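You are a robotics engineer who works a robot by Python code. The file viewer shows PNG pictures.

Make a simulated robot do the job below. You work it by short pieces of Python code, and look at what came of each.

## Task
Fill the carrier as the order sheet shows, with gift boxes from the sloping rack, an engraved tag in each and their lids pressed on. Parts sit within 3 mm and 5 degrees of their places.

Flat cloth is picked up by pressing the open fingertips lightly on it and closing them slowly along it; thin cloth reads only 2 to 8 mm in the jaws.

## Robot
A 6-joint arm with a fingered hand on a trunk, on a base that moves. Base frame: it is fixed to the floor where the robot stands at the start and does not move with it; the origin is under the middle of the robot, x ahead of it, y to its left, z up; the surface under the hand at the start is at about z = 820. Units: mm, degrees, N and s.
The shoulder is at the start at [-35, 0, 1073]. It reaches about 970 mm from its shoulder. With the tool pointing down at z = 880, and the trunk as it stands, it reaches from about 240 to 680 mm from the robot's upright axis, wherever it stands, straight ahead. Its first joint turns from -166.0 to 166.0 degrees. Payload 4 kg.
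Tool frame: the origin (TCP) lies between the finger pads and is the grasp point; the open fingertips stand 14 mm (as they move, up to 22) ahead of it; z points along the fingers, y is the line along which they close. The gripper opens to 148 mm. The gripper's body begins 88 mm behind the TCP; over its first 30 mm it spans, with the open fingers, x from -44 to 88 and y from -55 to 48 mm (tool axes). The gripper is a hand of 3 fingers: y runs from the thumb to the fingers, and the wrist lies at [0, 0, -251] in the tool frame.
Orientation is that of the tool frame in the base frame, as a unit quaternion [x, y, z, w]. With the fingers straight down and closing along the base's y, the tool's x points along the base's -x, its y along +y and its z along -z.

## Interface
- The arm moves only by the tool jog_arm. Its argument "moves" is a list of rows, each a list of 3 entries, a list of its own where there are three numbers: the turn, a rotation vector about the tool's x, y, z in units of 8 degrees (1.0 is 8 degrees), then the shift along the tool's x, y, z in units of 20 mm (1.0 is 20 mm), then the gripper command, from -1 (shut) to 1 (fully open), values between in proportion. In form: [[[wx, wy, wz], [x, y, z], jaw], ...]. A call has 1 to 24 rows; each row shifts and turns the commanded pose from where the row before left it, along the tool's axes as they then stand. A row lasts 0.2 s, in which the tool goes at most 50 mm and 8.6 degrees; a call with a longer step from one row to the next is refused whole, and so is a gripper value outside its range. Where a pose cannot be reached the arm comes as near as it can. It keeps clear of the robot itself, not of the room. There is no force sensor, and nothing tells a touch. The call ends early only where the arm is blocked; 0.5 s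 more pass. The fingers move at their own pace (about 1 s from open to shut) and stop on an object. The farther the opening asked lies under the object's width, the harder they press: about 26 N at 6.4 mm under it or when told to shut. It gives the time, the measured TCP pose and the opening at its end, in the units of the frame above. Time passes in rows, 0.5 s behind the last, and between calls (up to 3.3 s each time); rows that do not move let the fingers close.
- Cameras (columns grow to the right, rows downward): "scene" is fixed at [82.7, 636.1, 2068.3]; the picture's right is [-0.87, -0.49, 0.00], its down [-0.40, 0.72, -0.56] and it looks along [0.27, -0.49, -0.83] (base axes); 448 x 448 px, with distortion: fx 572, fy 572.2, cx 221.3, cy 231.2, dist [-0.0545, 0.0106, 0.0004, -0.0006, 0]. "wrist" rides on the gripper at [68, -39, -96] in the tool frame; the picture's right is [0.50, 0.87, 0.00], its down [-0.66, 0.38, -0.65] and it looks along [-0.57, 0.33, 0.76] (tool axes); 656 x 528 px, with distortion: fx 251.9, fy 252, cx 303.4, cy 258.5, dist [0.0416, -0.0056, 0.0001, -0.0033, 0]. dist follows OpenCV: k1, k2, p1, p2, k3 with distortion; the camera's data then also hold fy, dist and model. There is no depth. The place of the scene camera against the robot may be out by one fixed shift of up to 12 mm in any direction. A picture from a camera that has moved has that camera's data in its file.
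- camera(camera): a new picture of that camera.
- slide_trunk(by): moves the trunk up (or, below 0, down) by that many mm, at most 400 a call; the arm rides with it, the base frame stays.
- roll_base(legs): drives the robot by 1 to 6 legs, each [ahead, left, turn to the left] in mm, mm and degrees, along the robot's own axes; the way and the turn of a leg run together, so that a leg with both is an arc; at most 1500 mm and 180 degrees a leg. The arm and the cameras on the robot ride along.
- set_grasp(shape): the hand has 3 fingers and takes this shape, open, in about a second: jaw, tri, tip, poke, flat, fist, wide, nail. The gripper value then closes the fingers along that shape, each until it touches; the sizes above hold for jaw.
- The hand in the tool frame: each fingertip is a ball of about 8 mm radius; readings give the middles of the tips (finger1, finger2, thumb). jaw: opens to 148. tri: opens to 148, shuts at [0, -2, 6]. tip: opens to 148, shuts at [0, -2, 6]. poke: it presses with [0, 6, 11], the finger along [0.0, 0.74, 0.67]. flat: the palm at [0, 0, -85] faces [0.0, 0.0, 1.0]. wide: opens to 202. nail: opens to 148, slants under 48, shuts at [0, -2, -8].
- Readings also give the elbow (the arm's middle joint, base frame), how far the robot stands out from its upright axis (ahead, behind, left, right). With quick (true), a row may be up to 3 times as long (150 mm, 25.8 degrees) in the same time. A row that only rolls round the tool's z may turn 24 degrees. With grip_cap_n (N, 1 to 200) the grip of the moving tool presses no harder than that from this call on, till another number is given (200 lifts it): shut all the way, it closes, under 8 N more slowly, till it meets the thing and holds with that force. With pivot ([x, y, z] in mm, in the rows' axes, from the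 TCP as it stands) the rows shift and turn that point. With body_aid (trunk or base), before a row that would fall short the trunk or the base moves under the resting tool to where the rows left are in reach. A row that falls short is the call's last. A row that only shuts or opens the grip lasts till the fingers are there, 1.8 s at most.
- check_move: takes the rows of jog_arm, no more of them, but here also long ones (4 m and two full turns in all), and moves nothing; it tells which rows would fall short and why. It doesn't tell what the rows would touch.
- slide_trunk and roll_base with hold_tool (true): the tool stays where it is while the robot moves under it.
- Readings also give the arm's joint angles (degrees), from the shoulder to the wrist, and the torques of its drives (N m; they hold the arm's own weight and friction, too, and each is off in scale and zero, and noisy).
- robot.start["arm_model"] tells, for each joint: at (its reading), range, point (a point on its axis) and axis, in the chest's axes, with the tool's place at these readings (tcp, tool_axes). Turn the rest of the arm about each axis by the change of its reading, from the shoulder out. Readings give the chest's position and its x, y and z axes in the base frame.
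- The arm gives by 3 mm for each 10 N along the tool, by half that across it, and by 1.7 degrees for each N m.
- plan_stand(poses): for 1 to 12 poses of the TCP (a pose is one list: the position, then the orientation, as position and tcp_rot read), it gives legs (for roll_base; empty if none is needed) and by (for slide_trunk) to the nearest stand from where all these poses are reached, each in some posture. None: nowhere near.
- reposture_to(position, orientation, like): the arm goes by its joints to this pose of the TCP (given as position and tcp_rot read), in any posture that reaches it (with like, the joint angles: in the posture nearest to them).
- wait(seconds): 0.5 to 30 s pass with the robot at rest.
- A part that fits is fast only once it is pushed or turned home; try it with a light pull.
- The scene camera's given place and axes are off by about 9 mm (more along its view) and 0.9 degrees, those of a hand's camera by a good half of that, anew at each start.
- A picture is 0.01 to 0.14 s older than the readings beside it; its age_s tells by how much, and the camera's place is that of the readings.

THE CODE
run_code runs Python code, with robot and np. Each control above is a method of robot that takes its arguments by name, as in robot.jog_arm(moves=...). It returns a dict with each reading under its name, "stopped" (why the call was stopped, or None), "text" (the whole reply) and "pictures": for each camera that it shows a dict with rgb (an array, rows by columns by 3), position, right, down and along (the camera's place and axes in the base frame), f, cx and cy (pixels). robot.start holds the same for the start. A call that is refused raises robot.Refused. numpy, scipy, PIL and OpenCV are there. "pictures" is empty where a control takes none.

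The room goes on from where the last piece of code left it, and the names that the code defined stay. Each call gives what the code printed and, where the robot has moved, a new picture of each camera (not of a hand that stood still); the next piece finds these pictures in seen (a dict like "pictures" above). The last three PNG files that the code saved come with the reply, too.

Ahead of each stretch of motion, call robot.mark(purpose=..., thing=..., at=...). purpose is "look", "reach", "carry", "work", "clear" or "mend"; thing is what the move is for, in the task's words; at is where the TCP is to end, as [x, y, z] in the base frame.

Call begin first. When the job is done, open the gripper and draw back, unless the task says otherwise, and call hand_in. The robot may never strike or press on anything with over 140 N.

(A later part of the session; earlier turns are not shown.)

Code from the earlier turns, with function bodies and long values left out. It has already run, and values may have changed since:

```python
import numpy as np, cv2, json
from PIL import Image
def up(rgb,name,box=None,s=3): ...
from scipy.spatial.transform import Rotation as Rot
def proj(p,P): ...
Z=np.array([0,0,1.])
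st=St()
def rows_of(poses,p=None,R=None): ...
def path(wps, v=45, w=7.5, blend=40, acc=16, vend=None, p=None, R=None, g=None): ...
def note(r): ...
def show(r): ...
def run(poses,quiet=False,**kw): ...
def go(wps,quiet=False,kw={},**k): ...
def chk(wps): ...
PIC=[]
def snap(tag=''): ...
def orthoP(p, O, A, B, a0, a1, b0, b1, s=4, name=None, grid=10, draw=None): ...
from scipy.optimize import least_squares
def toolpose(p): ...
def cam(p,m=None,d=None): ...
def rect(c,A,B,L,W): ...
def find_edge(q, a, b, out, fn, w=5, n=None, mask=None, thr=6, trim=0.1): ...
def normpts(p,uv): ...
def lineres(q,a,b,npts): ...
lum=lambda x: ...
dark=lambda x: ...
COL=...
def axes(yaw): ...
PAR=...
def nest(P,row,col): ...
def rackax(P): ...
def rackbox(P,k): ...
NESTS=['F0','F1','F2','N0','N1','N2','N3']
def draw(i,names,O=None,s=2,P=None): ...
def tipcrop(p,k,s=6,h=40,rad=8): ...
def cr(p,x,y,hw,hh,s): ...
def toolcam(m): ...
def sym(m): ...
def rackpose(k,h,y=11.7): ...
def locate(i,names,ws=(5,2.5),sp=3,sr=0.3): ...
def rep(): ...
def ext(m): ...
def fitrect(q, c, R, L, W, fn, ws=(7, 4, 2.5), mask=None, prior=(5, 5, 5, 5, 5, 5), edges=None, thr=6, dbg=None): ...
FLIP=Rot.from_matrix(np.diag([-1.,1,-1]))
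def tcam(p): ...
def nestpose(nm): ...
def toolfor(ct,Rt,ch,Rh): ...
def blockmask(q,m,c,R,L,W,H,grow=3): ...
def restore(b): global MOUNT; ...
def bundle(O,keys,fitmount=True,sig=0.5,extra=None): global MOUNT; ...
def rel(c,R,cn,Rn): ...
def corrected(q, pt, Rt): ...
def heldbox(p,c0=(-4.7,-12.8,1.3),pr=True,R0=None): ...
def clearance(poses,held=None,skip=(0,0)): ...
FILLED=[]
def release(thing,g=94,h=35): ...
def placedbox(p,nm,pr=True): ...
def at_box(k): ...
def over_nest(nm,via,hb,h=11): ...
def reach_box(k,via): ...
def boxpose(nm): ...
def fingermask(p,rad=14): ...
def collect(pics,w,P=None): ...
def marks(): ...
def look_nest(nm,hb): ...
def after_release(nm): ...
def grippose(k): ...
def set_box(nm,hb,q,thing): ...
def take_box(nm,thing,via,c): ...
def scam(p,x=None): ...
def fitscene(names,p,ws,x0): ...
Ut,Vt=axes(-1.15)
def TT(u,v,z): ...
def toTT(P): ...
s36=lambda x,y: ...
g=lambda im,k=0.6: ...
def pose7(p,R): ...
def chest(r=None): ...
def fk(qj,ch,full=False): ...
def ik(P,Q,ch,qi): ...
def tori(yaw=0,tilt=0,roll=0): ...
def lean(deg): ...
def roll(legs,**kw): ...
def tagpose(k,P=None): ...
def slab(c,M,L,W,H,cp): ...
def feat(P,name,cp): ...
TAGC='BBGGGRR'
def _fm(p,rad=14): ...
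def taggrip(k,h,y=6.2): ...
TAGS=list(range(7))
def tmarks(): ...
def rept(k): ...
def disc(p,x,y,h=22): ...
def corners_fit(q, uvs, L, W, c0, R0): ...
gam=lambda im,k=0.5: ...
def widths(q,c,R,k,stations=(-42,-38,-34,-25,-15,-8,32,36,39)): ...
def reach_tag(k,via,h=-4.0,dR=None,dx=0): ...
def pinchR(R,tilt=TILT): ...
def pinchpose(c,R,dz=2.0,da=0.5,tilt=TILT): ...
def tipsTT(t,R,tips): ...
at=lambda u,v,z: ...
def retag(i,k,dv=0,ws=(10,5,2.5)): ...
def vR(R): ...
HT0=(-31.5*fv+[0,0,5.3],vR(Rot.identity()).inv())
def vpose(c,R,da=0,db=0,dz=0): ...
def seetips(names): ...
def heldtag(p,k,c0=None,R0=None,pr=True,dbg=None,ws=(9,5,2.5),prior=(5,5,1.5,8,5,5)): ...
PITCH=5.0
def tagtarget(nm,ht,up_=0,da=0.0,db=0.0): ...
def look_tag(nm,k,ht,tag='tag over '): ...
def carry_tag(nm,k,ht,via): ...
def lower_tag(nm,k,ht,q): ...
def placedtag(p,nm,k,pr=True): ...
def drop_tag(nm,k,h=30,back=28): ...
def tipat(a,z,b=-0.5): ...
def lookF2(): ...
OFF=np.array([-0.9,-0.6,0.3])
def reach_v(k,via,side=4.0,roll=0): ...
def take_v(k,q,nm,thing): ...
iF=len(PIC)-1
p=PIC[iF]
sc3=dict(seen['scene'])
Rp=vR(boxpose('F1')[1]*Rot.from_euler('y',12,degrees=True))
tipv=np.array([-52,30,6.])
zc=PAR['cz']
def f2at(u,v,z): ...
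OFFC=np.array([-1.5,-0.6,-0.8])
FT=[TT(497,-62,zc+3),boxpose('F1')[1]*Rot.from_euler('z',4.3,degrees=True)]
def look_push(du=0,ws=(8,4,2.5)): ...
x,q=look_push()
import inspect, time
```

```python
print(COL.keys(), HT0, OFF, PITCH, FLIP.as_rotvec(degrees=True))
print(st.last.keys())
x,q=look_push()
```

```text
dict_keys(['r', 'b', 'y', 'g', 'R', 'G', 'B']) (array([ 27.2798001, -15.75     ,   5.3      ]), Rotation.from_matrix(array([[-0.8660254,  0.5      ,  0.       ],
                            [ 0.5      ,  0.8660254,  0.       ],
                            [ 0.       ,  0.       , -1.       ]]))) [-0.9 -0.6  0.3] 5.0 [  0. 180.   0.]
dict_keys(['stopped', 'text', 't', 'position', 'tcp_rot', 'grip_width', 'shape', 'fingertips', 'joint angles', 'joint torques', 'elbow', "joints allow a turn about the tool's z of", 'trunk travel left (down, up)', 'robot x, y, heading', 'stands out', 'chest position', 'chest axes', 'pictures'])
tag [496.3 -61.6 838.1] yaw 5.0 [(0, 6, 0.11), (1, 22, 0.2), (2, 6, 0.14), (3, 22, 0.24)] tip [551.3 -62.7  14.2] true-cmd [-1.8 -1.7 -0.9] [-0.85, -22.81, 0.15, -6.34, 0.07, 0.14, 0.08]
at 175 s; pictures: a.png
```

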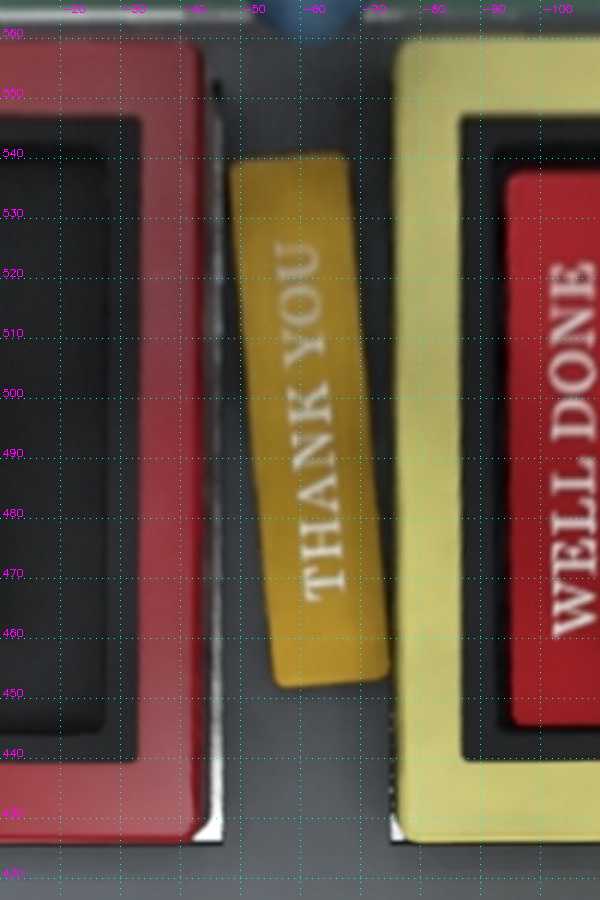

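```python
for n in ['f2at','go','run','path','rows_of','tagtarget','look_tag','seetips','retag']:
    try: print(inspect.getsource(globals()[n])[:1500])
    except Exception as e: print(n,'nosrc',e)
up(PIC[-1]['rgb'],'a.png',None,1.6)
r=robot.camera(camera='scene'); scn=r['pictures']['scene']; up(scn['rgb'],'b.png',None,2.2)
print(st.last['fingertips'], st.last['joint angles'])
print(PAR)
```

```text
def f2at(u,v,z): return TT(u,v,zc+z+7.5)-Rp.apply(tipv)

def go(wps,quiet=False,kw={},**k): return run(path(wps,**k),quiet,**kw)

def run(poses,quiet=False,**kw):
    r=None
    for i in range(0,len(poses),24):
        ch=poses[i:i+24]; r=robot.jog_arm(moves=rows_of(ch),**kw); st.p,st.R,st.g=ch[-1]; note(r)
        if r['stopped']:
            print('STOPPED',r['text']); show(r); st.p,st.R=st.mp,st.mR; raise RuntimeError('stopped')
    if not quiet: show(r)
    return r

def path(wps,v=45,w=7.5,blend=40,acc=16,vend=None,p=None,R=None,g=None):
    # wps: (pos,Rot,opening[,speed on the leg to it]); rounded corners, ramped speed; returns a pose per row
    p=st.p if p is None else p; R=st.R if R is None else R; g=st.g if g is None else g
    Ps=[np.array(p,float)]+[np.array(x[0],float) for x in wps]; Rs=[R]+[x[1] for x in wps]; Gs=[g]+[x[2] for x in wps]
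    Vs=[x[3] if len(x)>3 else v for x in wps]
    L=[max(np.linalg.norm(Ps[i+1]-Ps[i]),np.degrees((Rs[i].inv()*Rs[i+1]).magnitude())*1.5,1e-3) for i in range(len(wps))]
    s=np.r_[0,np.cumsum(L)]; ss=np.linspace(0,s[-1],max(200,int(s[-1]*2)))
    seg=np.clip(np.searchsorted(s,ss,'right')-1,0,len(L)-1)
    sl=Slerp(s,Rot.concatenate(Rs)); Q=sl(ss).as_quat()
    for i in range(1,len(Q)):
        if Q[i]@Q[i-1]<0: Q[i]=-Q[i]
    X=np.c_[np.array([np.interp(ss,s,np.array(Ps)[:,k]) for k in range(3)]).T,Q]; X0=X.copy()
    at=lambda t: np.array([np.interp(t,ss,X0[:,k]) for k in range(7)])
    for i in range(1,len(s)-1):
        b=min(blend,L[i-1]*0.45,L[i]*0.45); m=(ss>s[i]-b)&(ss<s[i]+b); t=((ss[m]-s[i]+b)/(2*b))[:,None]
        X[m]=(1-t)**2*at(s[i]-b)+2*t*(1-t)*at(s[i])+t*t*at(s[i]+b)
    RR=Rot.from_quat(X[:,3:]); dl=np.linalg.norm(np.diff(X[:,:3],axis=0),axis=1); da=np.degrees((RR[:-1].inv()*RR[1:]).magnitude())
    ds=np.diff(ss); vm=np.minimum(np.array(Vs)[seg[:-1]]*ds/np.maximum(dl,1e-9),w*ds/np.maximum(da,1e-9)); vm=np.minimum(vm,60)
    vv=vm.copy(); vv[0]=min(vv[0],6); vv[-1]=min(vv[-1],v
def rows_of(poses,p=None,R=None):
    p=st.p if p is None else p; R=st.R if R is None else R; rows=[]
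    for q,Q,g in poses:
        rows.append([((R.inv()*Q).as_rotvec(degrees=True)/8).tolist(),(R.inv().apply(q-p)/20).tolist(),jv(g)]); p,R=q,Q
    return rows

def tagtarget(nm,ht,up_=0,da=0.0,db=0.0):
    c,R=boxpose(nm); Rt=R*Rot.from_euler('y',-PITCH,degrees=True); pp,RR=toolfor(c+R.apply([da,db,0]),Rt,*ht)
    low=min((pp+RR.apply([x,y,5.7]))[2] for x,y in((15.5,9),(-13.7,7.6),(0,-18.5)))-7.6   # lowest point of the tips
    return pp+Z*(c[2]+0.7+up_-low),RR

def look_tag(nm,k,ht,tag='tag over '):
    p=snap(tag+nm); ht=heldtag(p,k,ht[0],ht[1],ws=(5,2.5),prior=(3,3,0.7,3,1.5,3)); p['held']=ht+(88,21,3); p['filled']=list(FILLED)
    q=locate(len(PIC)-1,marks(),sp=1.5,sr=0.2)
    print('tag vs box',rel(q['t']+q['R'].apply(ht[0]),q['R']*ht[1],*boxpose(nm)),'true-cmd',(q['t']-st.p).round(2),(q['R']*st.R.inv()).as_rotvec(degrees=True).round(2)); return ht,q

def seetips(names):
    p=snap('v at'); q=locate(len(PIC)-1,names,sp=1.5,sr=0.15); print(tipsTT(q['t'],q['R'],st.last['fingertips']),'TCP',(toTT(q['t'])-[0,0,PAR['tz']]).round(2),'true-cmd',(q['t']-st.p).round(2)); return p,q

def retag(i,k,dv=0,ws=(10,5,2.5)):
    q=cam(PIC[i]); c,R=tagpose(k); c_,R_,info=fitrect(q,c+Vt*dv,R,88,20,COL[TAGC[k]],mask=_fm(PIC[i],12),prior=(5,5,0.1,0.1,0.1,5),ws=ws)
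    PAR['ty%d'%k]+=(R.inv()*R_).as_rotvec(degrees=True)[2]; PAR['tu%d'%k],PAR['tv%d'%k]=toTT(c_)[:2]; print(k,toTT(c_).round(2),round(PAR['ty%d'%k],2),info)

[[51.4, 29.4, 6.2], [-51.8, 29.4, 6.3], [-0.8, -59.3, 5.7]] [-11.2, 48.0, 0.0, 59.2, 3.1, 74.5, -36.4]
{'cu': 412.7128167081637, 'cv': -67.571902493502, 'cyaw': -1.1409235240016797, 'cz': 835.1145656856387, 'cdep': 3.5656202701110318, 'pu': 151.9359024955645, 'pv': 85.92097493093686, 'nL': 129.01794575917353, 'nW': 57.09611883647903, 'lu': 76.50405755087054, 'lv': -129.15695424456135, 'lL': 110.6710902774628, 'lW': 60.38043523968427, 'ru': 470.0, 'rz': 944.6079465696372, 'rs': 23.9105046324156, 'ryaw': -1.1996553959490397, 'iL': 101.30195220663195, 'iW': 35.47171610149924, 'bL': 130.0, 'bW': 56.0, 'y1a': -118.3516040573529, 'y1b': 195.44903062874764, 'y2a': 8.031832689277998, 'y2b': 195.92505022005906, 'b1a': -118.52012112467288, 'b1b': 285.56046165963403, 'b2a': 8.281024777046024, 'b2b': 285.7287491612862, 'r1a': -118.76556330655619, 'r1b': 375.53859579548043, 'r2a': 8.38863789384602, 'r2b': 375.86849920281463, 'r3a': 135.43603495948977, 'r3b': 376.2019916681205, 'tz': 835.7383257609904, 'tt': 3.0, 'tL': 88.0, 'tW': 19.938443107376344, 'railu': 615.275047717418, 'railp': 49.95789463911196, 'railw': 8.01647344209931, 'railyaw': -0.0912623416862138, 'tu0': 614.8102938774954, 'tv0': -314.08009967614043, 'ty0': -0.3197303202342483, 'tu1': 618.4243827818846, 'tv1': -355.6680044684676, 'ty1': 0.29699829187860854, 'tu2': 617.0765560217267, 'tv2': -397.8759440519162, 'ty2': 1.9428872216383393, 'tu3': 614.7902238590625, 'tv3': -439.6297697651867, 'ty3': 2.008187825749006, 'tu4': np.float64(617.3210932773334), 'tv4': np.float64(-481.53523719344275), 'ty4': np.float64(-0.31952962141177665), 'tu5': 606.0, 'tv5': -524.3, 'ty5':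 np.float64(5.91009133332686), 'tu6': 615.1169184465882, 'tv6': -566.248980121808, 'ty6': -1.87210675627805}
at 175 s; pictures: a.png, b.png
```

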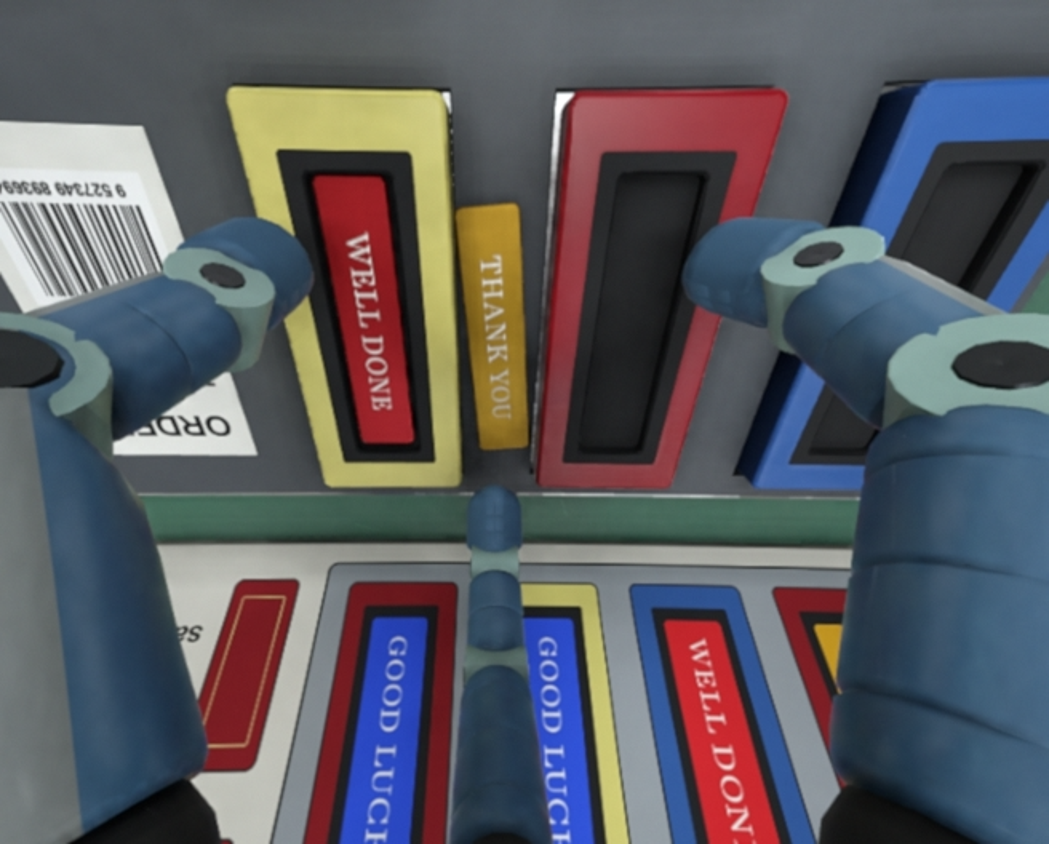

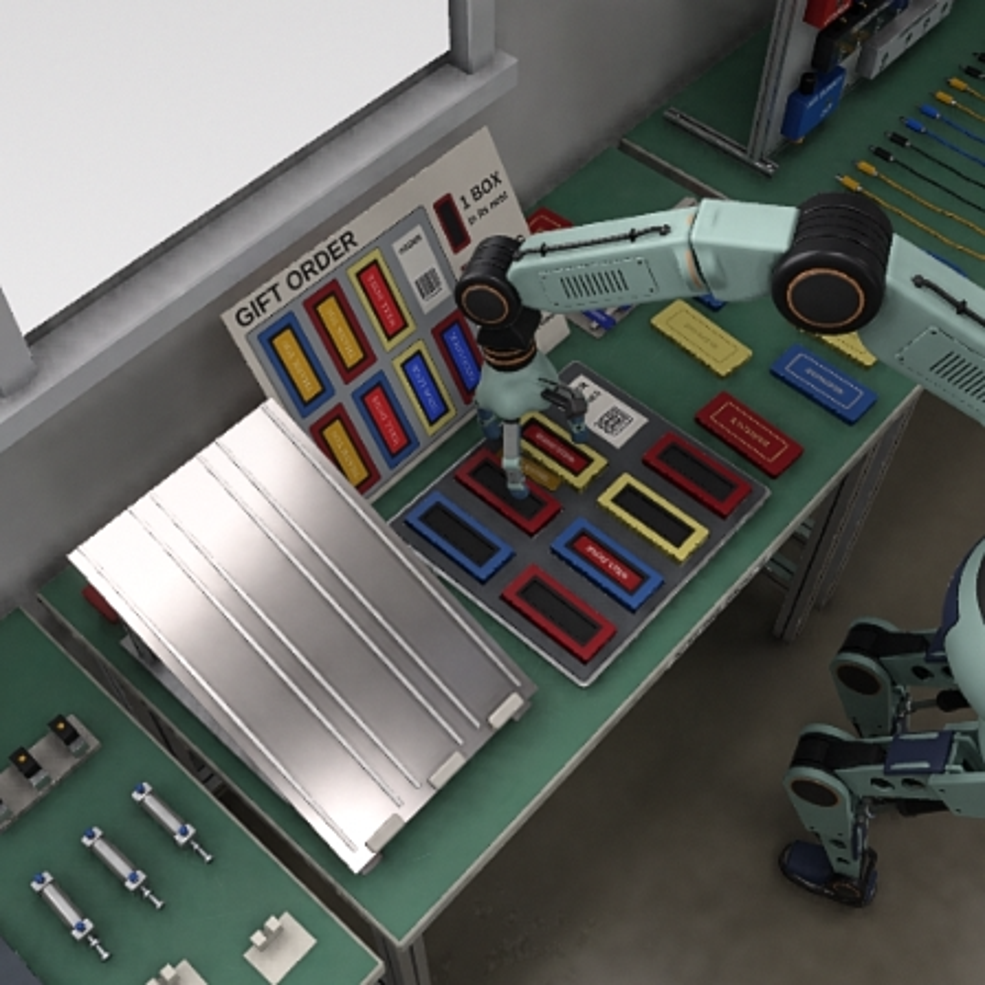

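```python
D=q['t']-st.p
robot.mark(purpose='mend',thing='fallen gold tag',at=(f2at(505,-63.0,0.2)-D).round().tolist())
go([(f2at(550.5,-63.2,0.2)-D,Rp,104,6),(f2at(505,-63.0,0.2)-D,Rp,104,9)],True,blend=2.5,vend=3)
x,q=look_push(-41)
```

```text
tag [457.  -60.3 838.1] yaw 4.2 [(1, 22, 0.21), (2, 6, 0.19), (3, 22, 0.21)] tip [503.9 -62.5   1. ] true-cmd [-2.1 -0.3 -0.2] [-0.86, -19.09, 0.09, -5.12, 0.31, 0.49, 0.01]
at 177 s; pictures: scene, wrist, a.png
```

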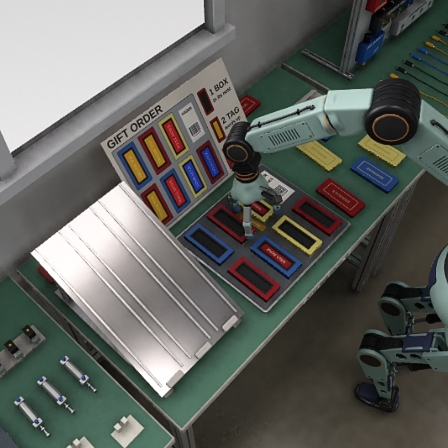

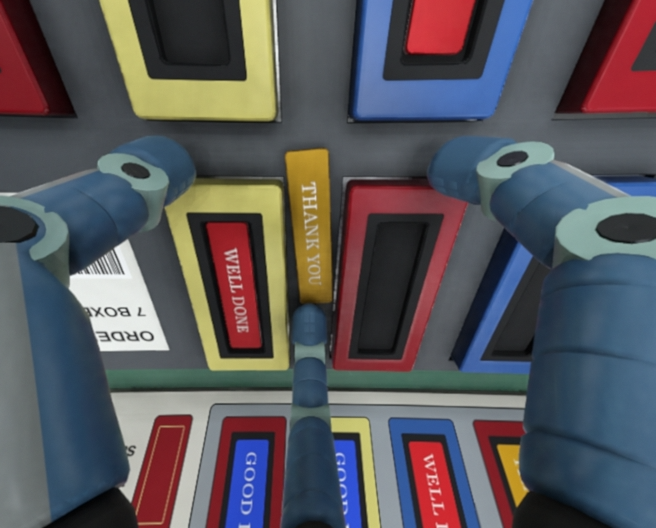

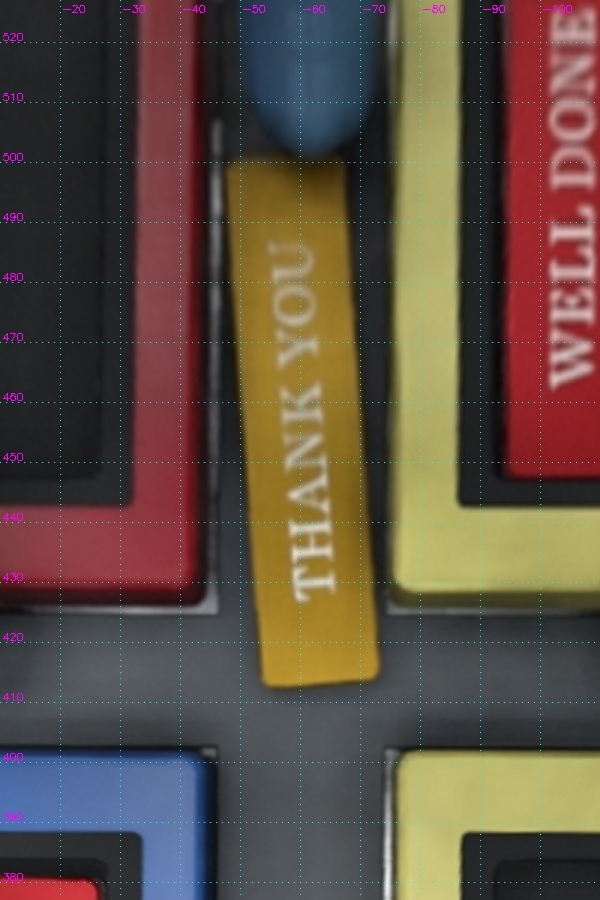

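```python
D=q['t']-st.p
robot.mark(purpose='mend',thing='fallen gold tag',at=(f2at(410,-62.5,0.4)-D).round().tolist())
go([(f2at(495,-62.5,0.4)-D,Rp,104,9),(f2at(410,-62.5,0.4)-D,Rp,104,12)],True,blend=2.5,vend=3)
x,q=look_push(-93)
```

```text
tag [363.3 -56.5 838.1] yaw -0.8 [(1, 22, 0.29), (2, 6, 0.15), (3, 22, 0.32)] tip [410.4 -62.7   1.2] true-cmd [-1.3 -0.4  0.4] [-0.93, -16.03, 0.04, -4.22, 0.3, 0.59, -0.01]
at 179 s; pictures: scene, wrist, a.png
```

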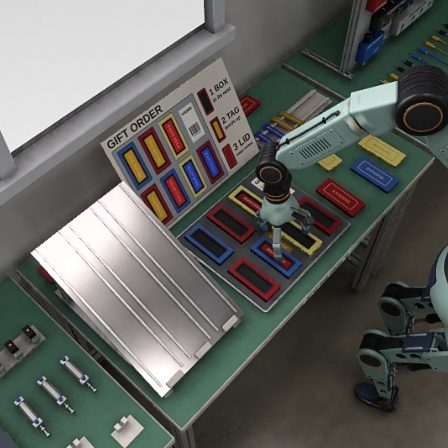

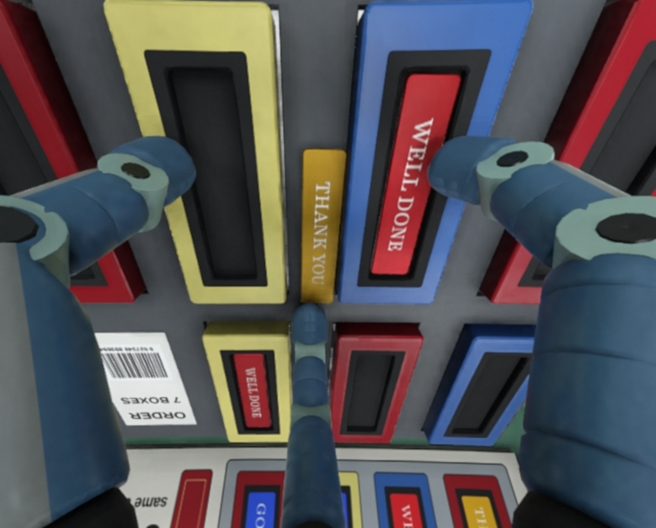

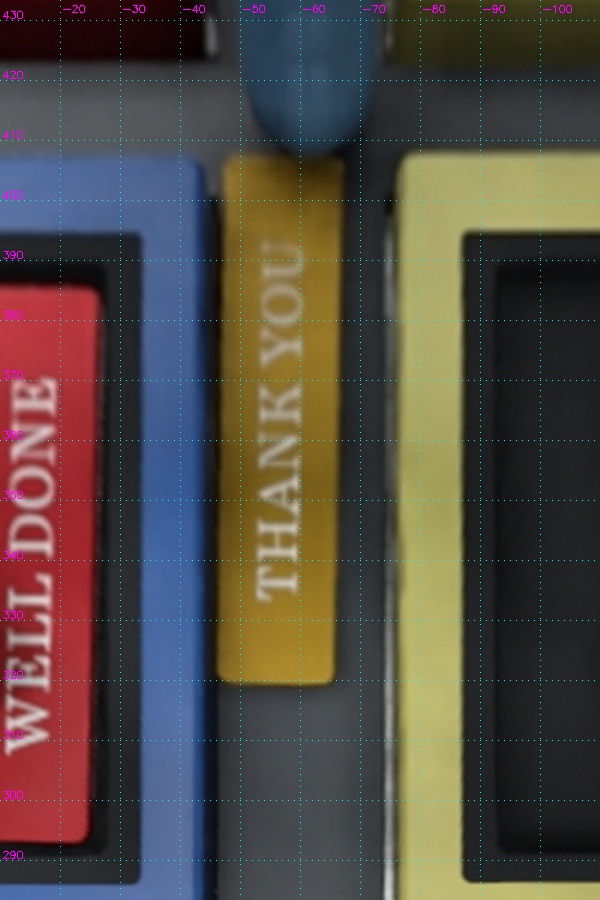

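```python
D=q['t']-st.p-Z*0.5
robot.mark(purpose='mend',thing='fallen gold tag',at=(f2at(330,-57.3,0.6)-D).round().tolist())
run([(f2at(413.5,-62,1.2)-D,Rp,104),(f2at(414,-57.2,1.0)-D,Rp,104)]+path([(f2at(330,-57.4,0.6)-D,Rp,104,12)],p=f2at(414,-57.2,1.0)-D,vend=3),True)
x,q=look_push(-80)
```

```text
tag [282.2 -55.2 838.1] yaw -0.6 [(1, 22, 0.24), (2, 6, 0.11), (3, 22, 0.24)] tip [329.5 -56.9   1.2] true-cmd [-0.7  0.4 -0.2] [-1.37, -14.2, 0.04, -3.27, 0.18, 0.47, 0.07]
at 181 s; pictures: scene, wrist, a.png
```

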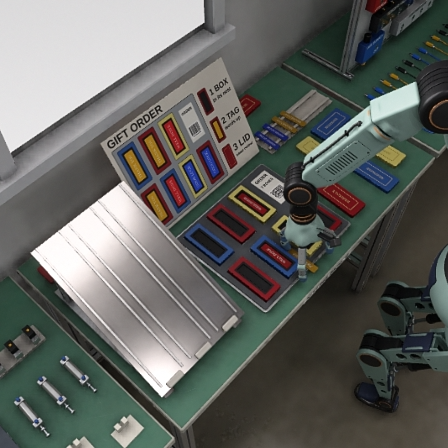

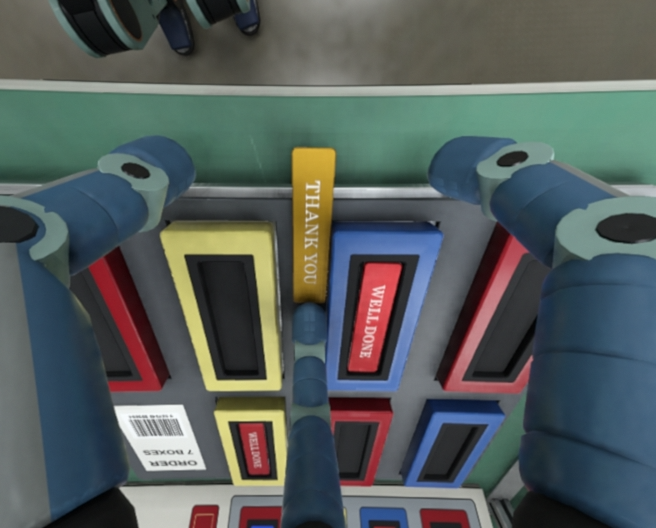

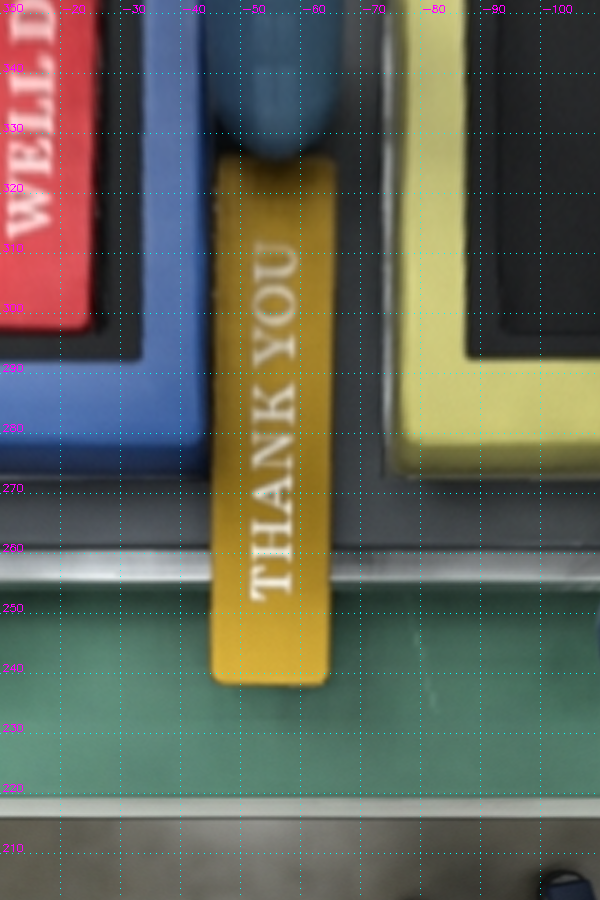

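```python
print(toTT(q['position']))
orthoP(q,Z*(zc),Ut,Vt,235,300,-110,-10,9,'a.png',grid=5)
q0=cam(PIC[-4]); print(PIC[-4]['tag'],toTT(q0['position']))
orthoP(q0,Z*(zc),Ut,Vt,535,600,-110,-10,9,'b.png',grid=5)
print(toTT(st.p), st.last['joint angles'])
```

```text
[225.27945812 -58.55837811 960.47593528]
push [448.25691934 -64.91886864 975.46589482]
[273.6482915  -56.73038614 861.71411679] [-23.4, 24.4, 0.0, 110.8, 4.3, 45.5, -26.2]
at 181 s; pictures: a.png, b.png
```

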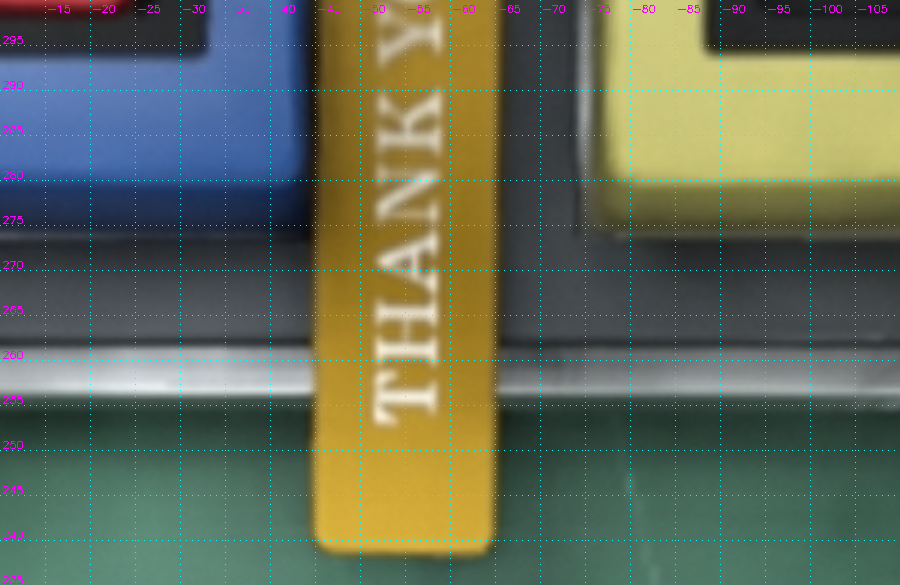

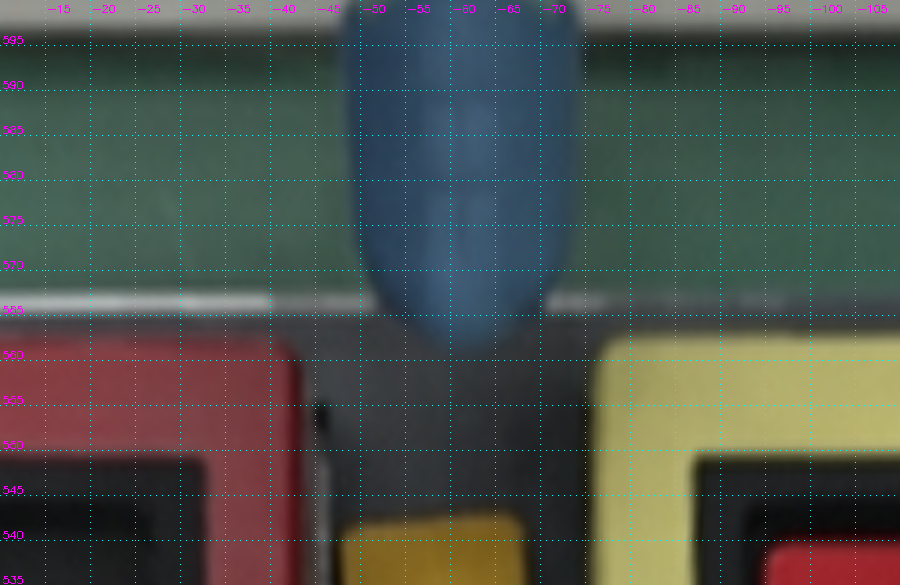

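```python
for i,p in enumerate(PIC):
    if i>len(PIC)-32: print(i,p['tag'],p.get('t'),toTT(p['cp']).round(1),p['tips'].tolist())
```

```text
69 tag over F2 None [481.2 -96.3 847.3] [[2.5, 6.4, -10.4], [-14.4, 7.7, -11.4], [0.1, -23.1, -7.4]]
70 tag in F2 None [481.2 -96.3 871.3] [[21.9, 12.5, -8.2], [-24.7, 14.4, -7.0], [-0.2, -24.6, -8.1]]
71 at tag None [ 614.  -517.6  832.5] [[21.9, 12.5, -8.2], [-22.6, 13.1, -8.2], [-0.2, -24.6, -8.1]]
72 tag grip None [ 615.  -517.6  832.5] [[15.0, 9.6, -9.6], [-15.1, 10.1, -10.0], [0.2, -22.3, -8.4]]
73 tag lift None [ 615.  -517.6  857.5] [[17.0, 9.9, -9.1], [-17.3, 9.8, -8.8], [-0.1, -21.9, -8.2]]
74 tag hold None [ 585. -495.  872.] [[16.8, 9.4, -8.4], [-16.8, 9.0, -7.4], [-0.1, -19.6, -8.5]]
75 pinch hover None [ 618.1 -517.5  866.2] [[22.7, 13.2, 5.6], [-21.4, 13.1, 6.2], [-0.1, -29.2, 6.0]]
76 pinch low None [ 620.1 -518.6  854.3] [[20.5, 12.1, 6.0], [-21.0, 11.2, 6.1], [0.7, -25.2, 6.5]]
77 pinch at None [ 619.4 -521.4  847.1] [[20.5, 12.1, 6.0], [-21.0, 11.2, 6.1], [0.7, -25.2, 6.5]]
78 tag lift None [ 619.4 -520.6  858.4] [[15.2, 9.3, 6.8], [-15.3, 8.7, 5.8], [0.0, -18.4, 4.7]]
79 v at None [ 636.  -521.2  841.3] [[22.0, 11.7, 5.7], [-20.6, 11.9, 6.3], [-1.1, -25.8, 4.0]]
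80 tag grip None [ 636.  -520.6  840. ] [[15.5, 9.1, 5.3], [-13.3, 7.7, 5.0], [0.8, -19.4, 4.5]]
81 tag lift None [ 636.  -520.6  852. ] [[15.2, 9.9, 5.6], [-13.7, 7.4, 5.5], [-0.1, -18.2, 5.9]]
82 tag over N1 None [370.7 -18.1 871. ] [[15.5, 8.5, 6.6], [-15.0, 7.0, 5.3], [0.5, -18.8, 4.9]]
83 tag over N1 None [372.  -17.9 862.8] [[15.5, 8.5, 6.6], [-13.0, 8.2, 5.0], [0.5, -18.8, 4.9]]
84 tag in N1 None [344.  -17.5 891.6] [[25.2, 13.9, 5.6], [-24.6, 15.8, 6.1], [0.4, -29.0, 5.8]]
85 nudge None [ 489.7 -105.1  871.1] [[25.2, 13.9, 5.6], [-24.6, 15.8, 6.1], [0.4, -29.0, 5.8]]
86 nudged None [ 494.1 -105.4  862.8] [[25.2, 13.9, 5.6], [-23.6, 14.1, 5.3], [0.4, -29.0, 5.8]]
87 nudged None [ 496.7 -105.4  862.8] [[25.2, 13.9, 5.6], [-23.4, 13.8, 6.0], [0.4, -29.0, 5.8]]
88 nudge None [ 408.9 -104.2  866.9] [[25.2, 13.9, 5.6], [-26.5, 15.2, 5.5], [0.4, -29.0, 5.8]]
89 nudged None [ 417.2 -104.2  865.6] [[25.2, 13.9, 5.6], [-24.4, 14.4, 5.6], [0.4, -29.0, 5.8]]
90 nudged None [ 455. -170.  885.] [[25.2, 13.9, 5.6], [-24.4, 14.4, 5.6], [0.4, -29.0, 5.8]]
91 v at None [ 643.  -484.8  840.7] [[25.2, 13.9, 5.6], [-24.4, 14.4, 5.6], [0.4, -29.0, 5.8]]
92 tag grip None [ 637.5 -481.2  840. ] [[14.8, 8.5, 6.8], [-14.3, 8.4, 5.5], [0.0, -19.7, 6.2]]
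93 tag lift None [ 637.5 -481.2  854. ] [[14.8, 8.5, 6.8], [-14.3, 8.4, 5.5], [0.0, -19.7, 6.2]]
94 tag over F0 None [520.9  69.1 871. ] [[5.9, 3.5, 6.6], [-6.8, 3.1, 6.0], [0.3, -7.5, 7.1]]
95 push None [495.8 -60.6 876.8] [[51.4, 29.4, 6.2], [-51.8, 29.4, 6.3], [-0.8, -59.3, 5.7]]
96 push None [495.8 -60.6 876.8] [[51.4, 29.4, 6.2], [-51.8, 29.4, 6.3], [-0.8, -59.3, 5.7]]
97 push None [448.9 -61.  862.1] [[50.8, 29.1, 6.1], [-51.8, 29.4, 6.3], [-0.8, -59.3, 5.7]]
98 push None [354.5 -61.7 861.6] [[50.8, 29.1, 6.1], [-51.8, 29.4, 6.3], [-0.8, -59.3, 5.7]]
99 push None [273.6 -56.7 861.7] [[50.8, 29.1, 6.1], [-51.3, 29.1, 5.8], [-0.8, -59.3, 5.7]]
at 181 s; pictures: none, as the robot has not moved
```

```python
print(TAGC)
for i,k in [(80,5),(81,5),(82,5),(83,5),(92,4),(93,4)]:
    try:
        print(i,end=' '); heldtag(PIC[i],k,prior=(5,5,3,8,5,5))
    except Exception as e: print('fail',e)
ims=[np.array(Image.fromarray(PIC[i]['rgb']).crop((230,0,400,330)).resize((425,825),Image.BICUBIC)) for i in (81,83,92,93)]
Image.fromarray(np.hstack(ims)).save('a.png')
```

```text
BBGGGRR
80 tag vs nominal hold (array([-0.68,  0.36, -1.11]), array([ 1.11, -0.22, -0.07])) [(0, 6, 0.16), (1, 14, 0.2), (3, 14, 0.11)]
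81 tag vs nominal hold (array([-1.01,  1.05, -2.1 ]), array([ 0.16, -1.68, -0.96])) [(0, 6, 0.13), (1, 15, 0.16), (3, 14, 0.15)]
82 tag vs nominal hold (array([-2.72,  0.21, -1.08]), array([-1.47, -2.81,  0.49])) [(0, 6, 0.24), (1, 14, 0.13), (3, 14, 0.1)]
83 tag vs nominal hold (array([-2.54,  0.15, -1.78]), array([-0.82, -4.56,  0.35])) [(0, 6, 0.24), (1, 14, 0.12), (3, 14, 0.12)]
92 tag vs nominal hold (array([0.57, 0.18, 0.57]), array([-0.2 , -0.78, -0.17])) [(0, 6, 0.1), (1, 15, 0.23), (3, 13, 0.06)]
93 tag vs nominal hold (array([ 0.48,  0.21, -0.87]), array([-0.47, -2.75, -0.46])) [(0, 6, 0.19), (1, 15, 0.1), (3, 13, 0.13)]
at 181 s; pictures: a.png
```

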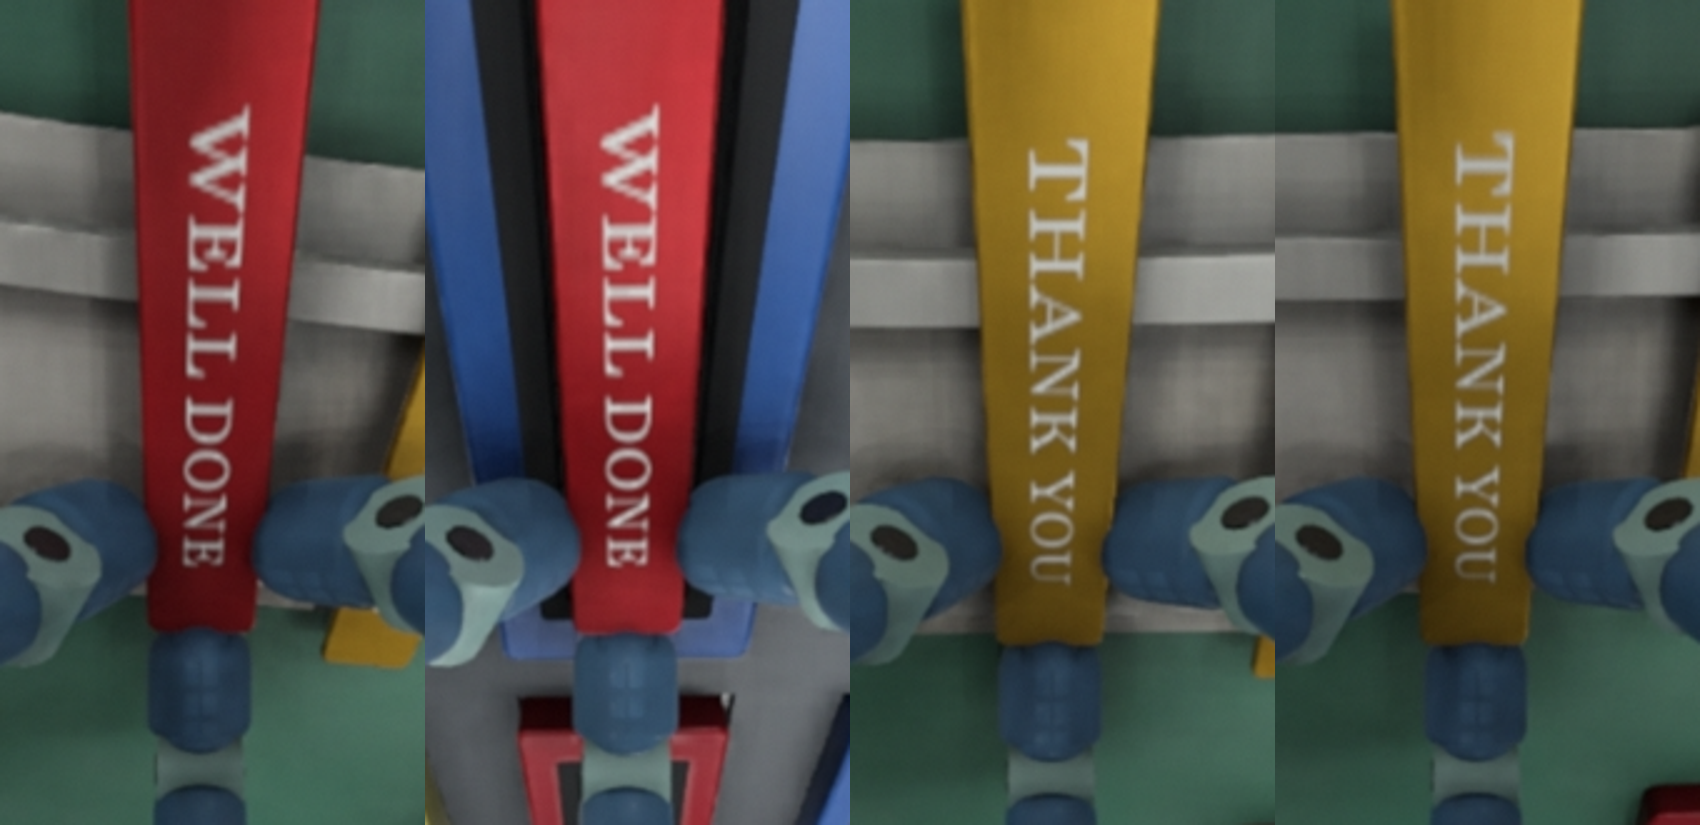

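```python
from scipy.ndimage import map_coordinates, gaussian_filter
def tagtex(p,c,R,aa=np.arange(-33,33,0.33),bb=np.arange(-7.5,7.6,0.33),ch=2,q=None):
    q=q or tcam(p); A,B=np.meshgrid(aa,bb,indexing='ij'); P=c+R.apply(np.c_[A.ravel(),B.ravel(),0*A.ravel()]); uv=proj(q,P)
    if 'gs' not in p: p['gs']=gaussian_filter(p['rgb'].astype(float).mean(2)*0.5+p['rgb'][...,2]*0.5,0.7)
    t=map_coordinates(p['gs'],[uv[:,1],uv[:,0]],order=3,mode='nearest').reshape(A.shape); t=t-gaussian_filter(t,8); return t/t.std()
def texrel(p0,h0,p1,h1=None):
    T=tagtex(p0,*h0); c,R=h1 or h0; best=None
    for a in (-2,-1,0,1,2):
        f=lambda x:np.r_[(tagtex(p1,c+R.apply(x[:3]),R*Rot.from_rotvec(x[3:],degrees=True))-T).ravel(),x[3]*3]
        s=least_squares(f,[a,0.01,0.01,0.01,0.01,0.01],diff_step=None,x_scale=1,max_nfev=25)
        if best is None or s.cost<best.cost: best=s
    x=best.x; return (c+R.apply(x[:3]),R*Rot.from_rotvec(x[3:],degrees=True)),np.sqrt(2*best.cost/T.size)
def slip(h,h0):
    d,a=rel(*h,*h0); return 'along %.2f side %.2f  z@side tips %.2f z@end %.2f  roll %.1f pitch %.2f yaw %.2f'%(d[0],d[1],d[2]-22*np.sin(np.radians(a[1])),d[2]-44*np.sin(np.radians(a[1])),*a)
for i0,js in [(80,[81,82,83]),(92,[93])]:
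    for j in js:
        h,e=texrel(PIC[i0],HT0,PIC[j]); print(i0,j,slip(h,HT0),round(e,2))
```

```text
80 81 along -0.27 side 0.68  z@side tips -0.53 z@end 0.13  roll -0.1 pitch -1.72 yaw -0.94 0.12
80 82 along -0.33 side -0.09  z@side tips -0.75 z@end -0.10  roll -0.3 pitch -1.71 yaw 0.66 0.15
80 83 along -0.20 side -0.15  z@side tips -0.72 z@end 0.53  roll -0.1 pitch -3.24 yaw 0.60 0.15
92 93 along -0.33 side 0.06  z@side tips -0.54 z@end 0.23  roll -0.0 pitch -2.02 yaw -0.23 0.09
at 181 s; pictures: none, as the robot has not moved
```

```python
def shift(i,j,box):
    x0,y0,x1,y1=box; a=gaussian_filter(PIC[i]['rgb'].astype(float).mean(2),0.7); b=gaussian_filter(PIC[j]['rgb'].astype(float).mean(2),0.7)
    Y,X=np.mgrid[y0:y1,x0:x1]; T=a[Y,X]; T=(T-T.mean())/T.std()
    def f(d):
        t=map_coordinates(b,[Y+d[1],X+d[0]],order=3); return ((t-t.mean())/t.std()-T).ravel()
    s=least_squares(f,[0.01,0.01]); return s.x.round(2).tolist()
B={'left':(238,208,264,230),'right':(380,196,398,216),'end':(300,290,322,322)}
for i,j in [(80,81),(81,82),(82,83),(92,93),(80,92)]:
    print(i,j,{k:shift(i,j,b) for k,b in B.items()})
ims=[np.array(Image.fromarray(PIC[i]['rgb']).crop((270,200,360,330)).resize((360,520),Image.BICUBIC)) for i in (80,81,82,83,92,93)]
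Image.fromarray(gam(np.vstack([np.hstack(ims[:3]),np.hstack(ims[3:])]),0.7)).save('a.png')
ims=[np.array(Image.fromarray(PIC[i]['rgb']).crop((150,60,480,330)).resize((660,540),Image.BICUBIC)) for i in (77,78,69,68)]
Image.fromarray(gam(np.vstack([np.hstack(ims[:2]),np.hstack(ims[2:])]),0.8)).save('b.png')
for i in (77,78): print((Rot.from_matrix(np.c_[Ut,Vt,Z]).inv()*PIC[i]['cR']).as_matrix().round(2))
```

```text
80 81 {'left': [1.46, 0.5], 'right': [-0.23, -0.22], 'end': [-0.55, -0.89]}
81 82 {'left': [-1.02, -0.08], 'right': [0.13, -2.03], 'end': [-1.53, -0.08]}
82 83 {'left': [-0.21, -0.21], 'right': [-0.34, 0.51], 'end': [0.91, 1.09]}
92 93 {'left': [-0.06, -0.11], 'right': [-0.6, 0.43], 'end': [-0.16, -0.37]}
80 92 {'left': [0.31, 0.01], 'right': [-1.97, 0.37], 'end': [-1.33, 2.54]}
[[-0.89  0.35  0.28]
 [ 0.38  0.92  0.04]
 [-0.24  0.14 -0.96]]
[[-0.89  0.35  0.28]
 [ 0.38  0.92  0.04]
 [-0.24  0.14 -0.96]]
at 181 s; pictures: a.png, b.png
```

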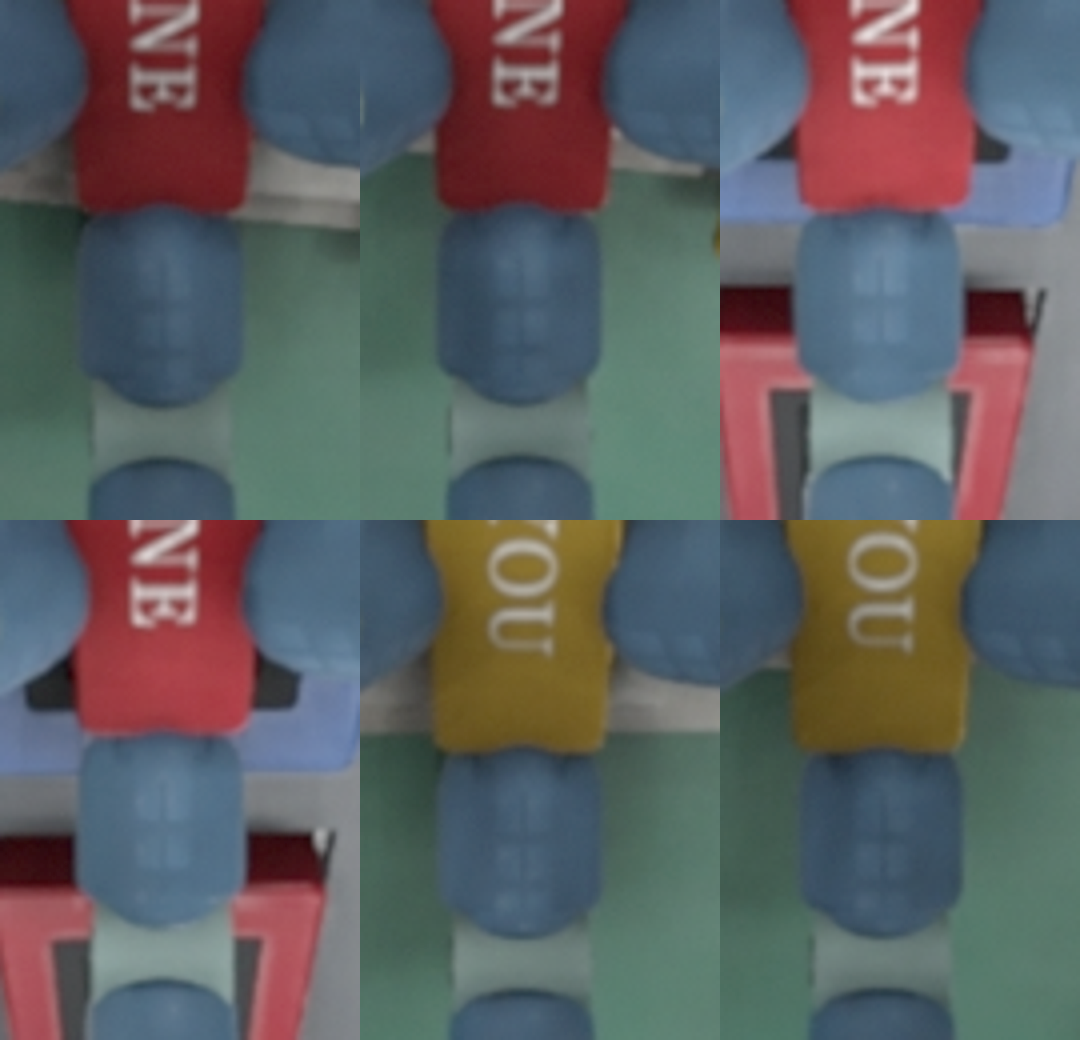

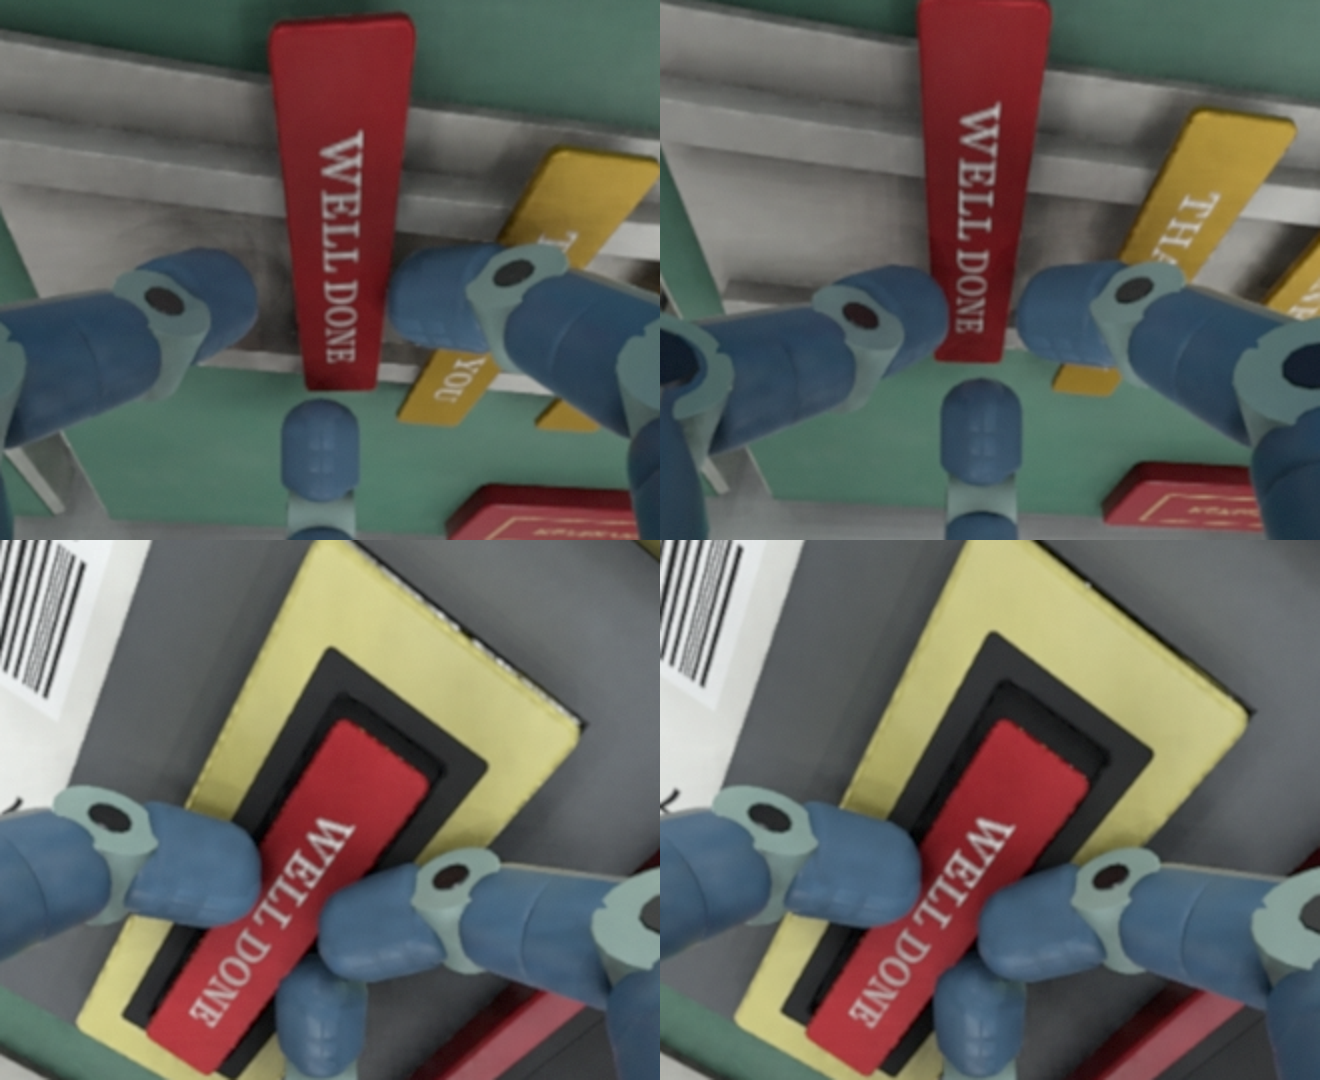

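```python
if 4 in TAGS: TAGS.remove(4)
HP=3.5
def vR2(R,pitch=HP): return R*Rot.from_euler('y',-pitch,degrees=True)*FLIP*Rot.from_euler('z',30,degrees=True)
RZ=lambda a:Rot.from_euler('z',a,degrees=True)
p1=st.p-Ut*11.7+Vt*0.8
cg=FT[0]-Ut*11.7; Rg=FT[1]*RZ(180); pg=cg+Rg.apply([32,0,5.2]); Rh=vR2(Rg)
Rv=vR2(FT[1],0)
wps=[(p1+Ut*3+Z*12,Rp,104,8),(p1+Z*28-Ut*4,RZ(-30)*Rv,90),(pg+Z*42+Ut*6,RZ(-110)*Rv,55),(pg+Z*32,RZ(20)*Rh,36),(pg+Z*13,Rh,32,10)]
ps=path(wps,p=p1,w=8.2,blend=12,vend=3); print(len(ps))
print(robot.check_move(moves=rows_of([(p1,Rp,104)]+ps[::2]+ps[-1:]))['text'])
```

```text
24
every row is in reach
fingertips at the last pose, as now bent (base frame): [[234.0, -167.0, 848.0], [162.0, -96.0, 853.0], [261.0, -67.0, 847.0]]
at 181 s; pictures: scene, wrist
```

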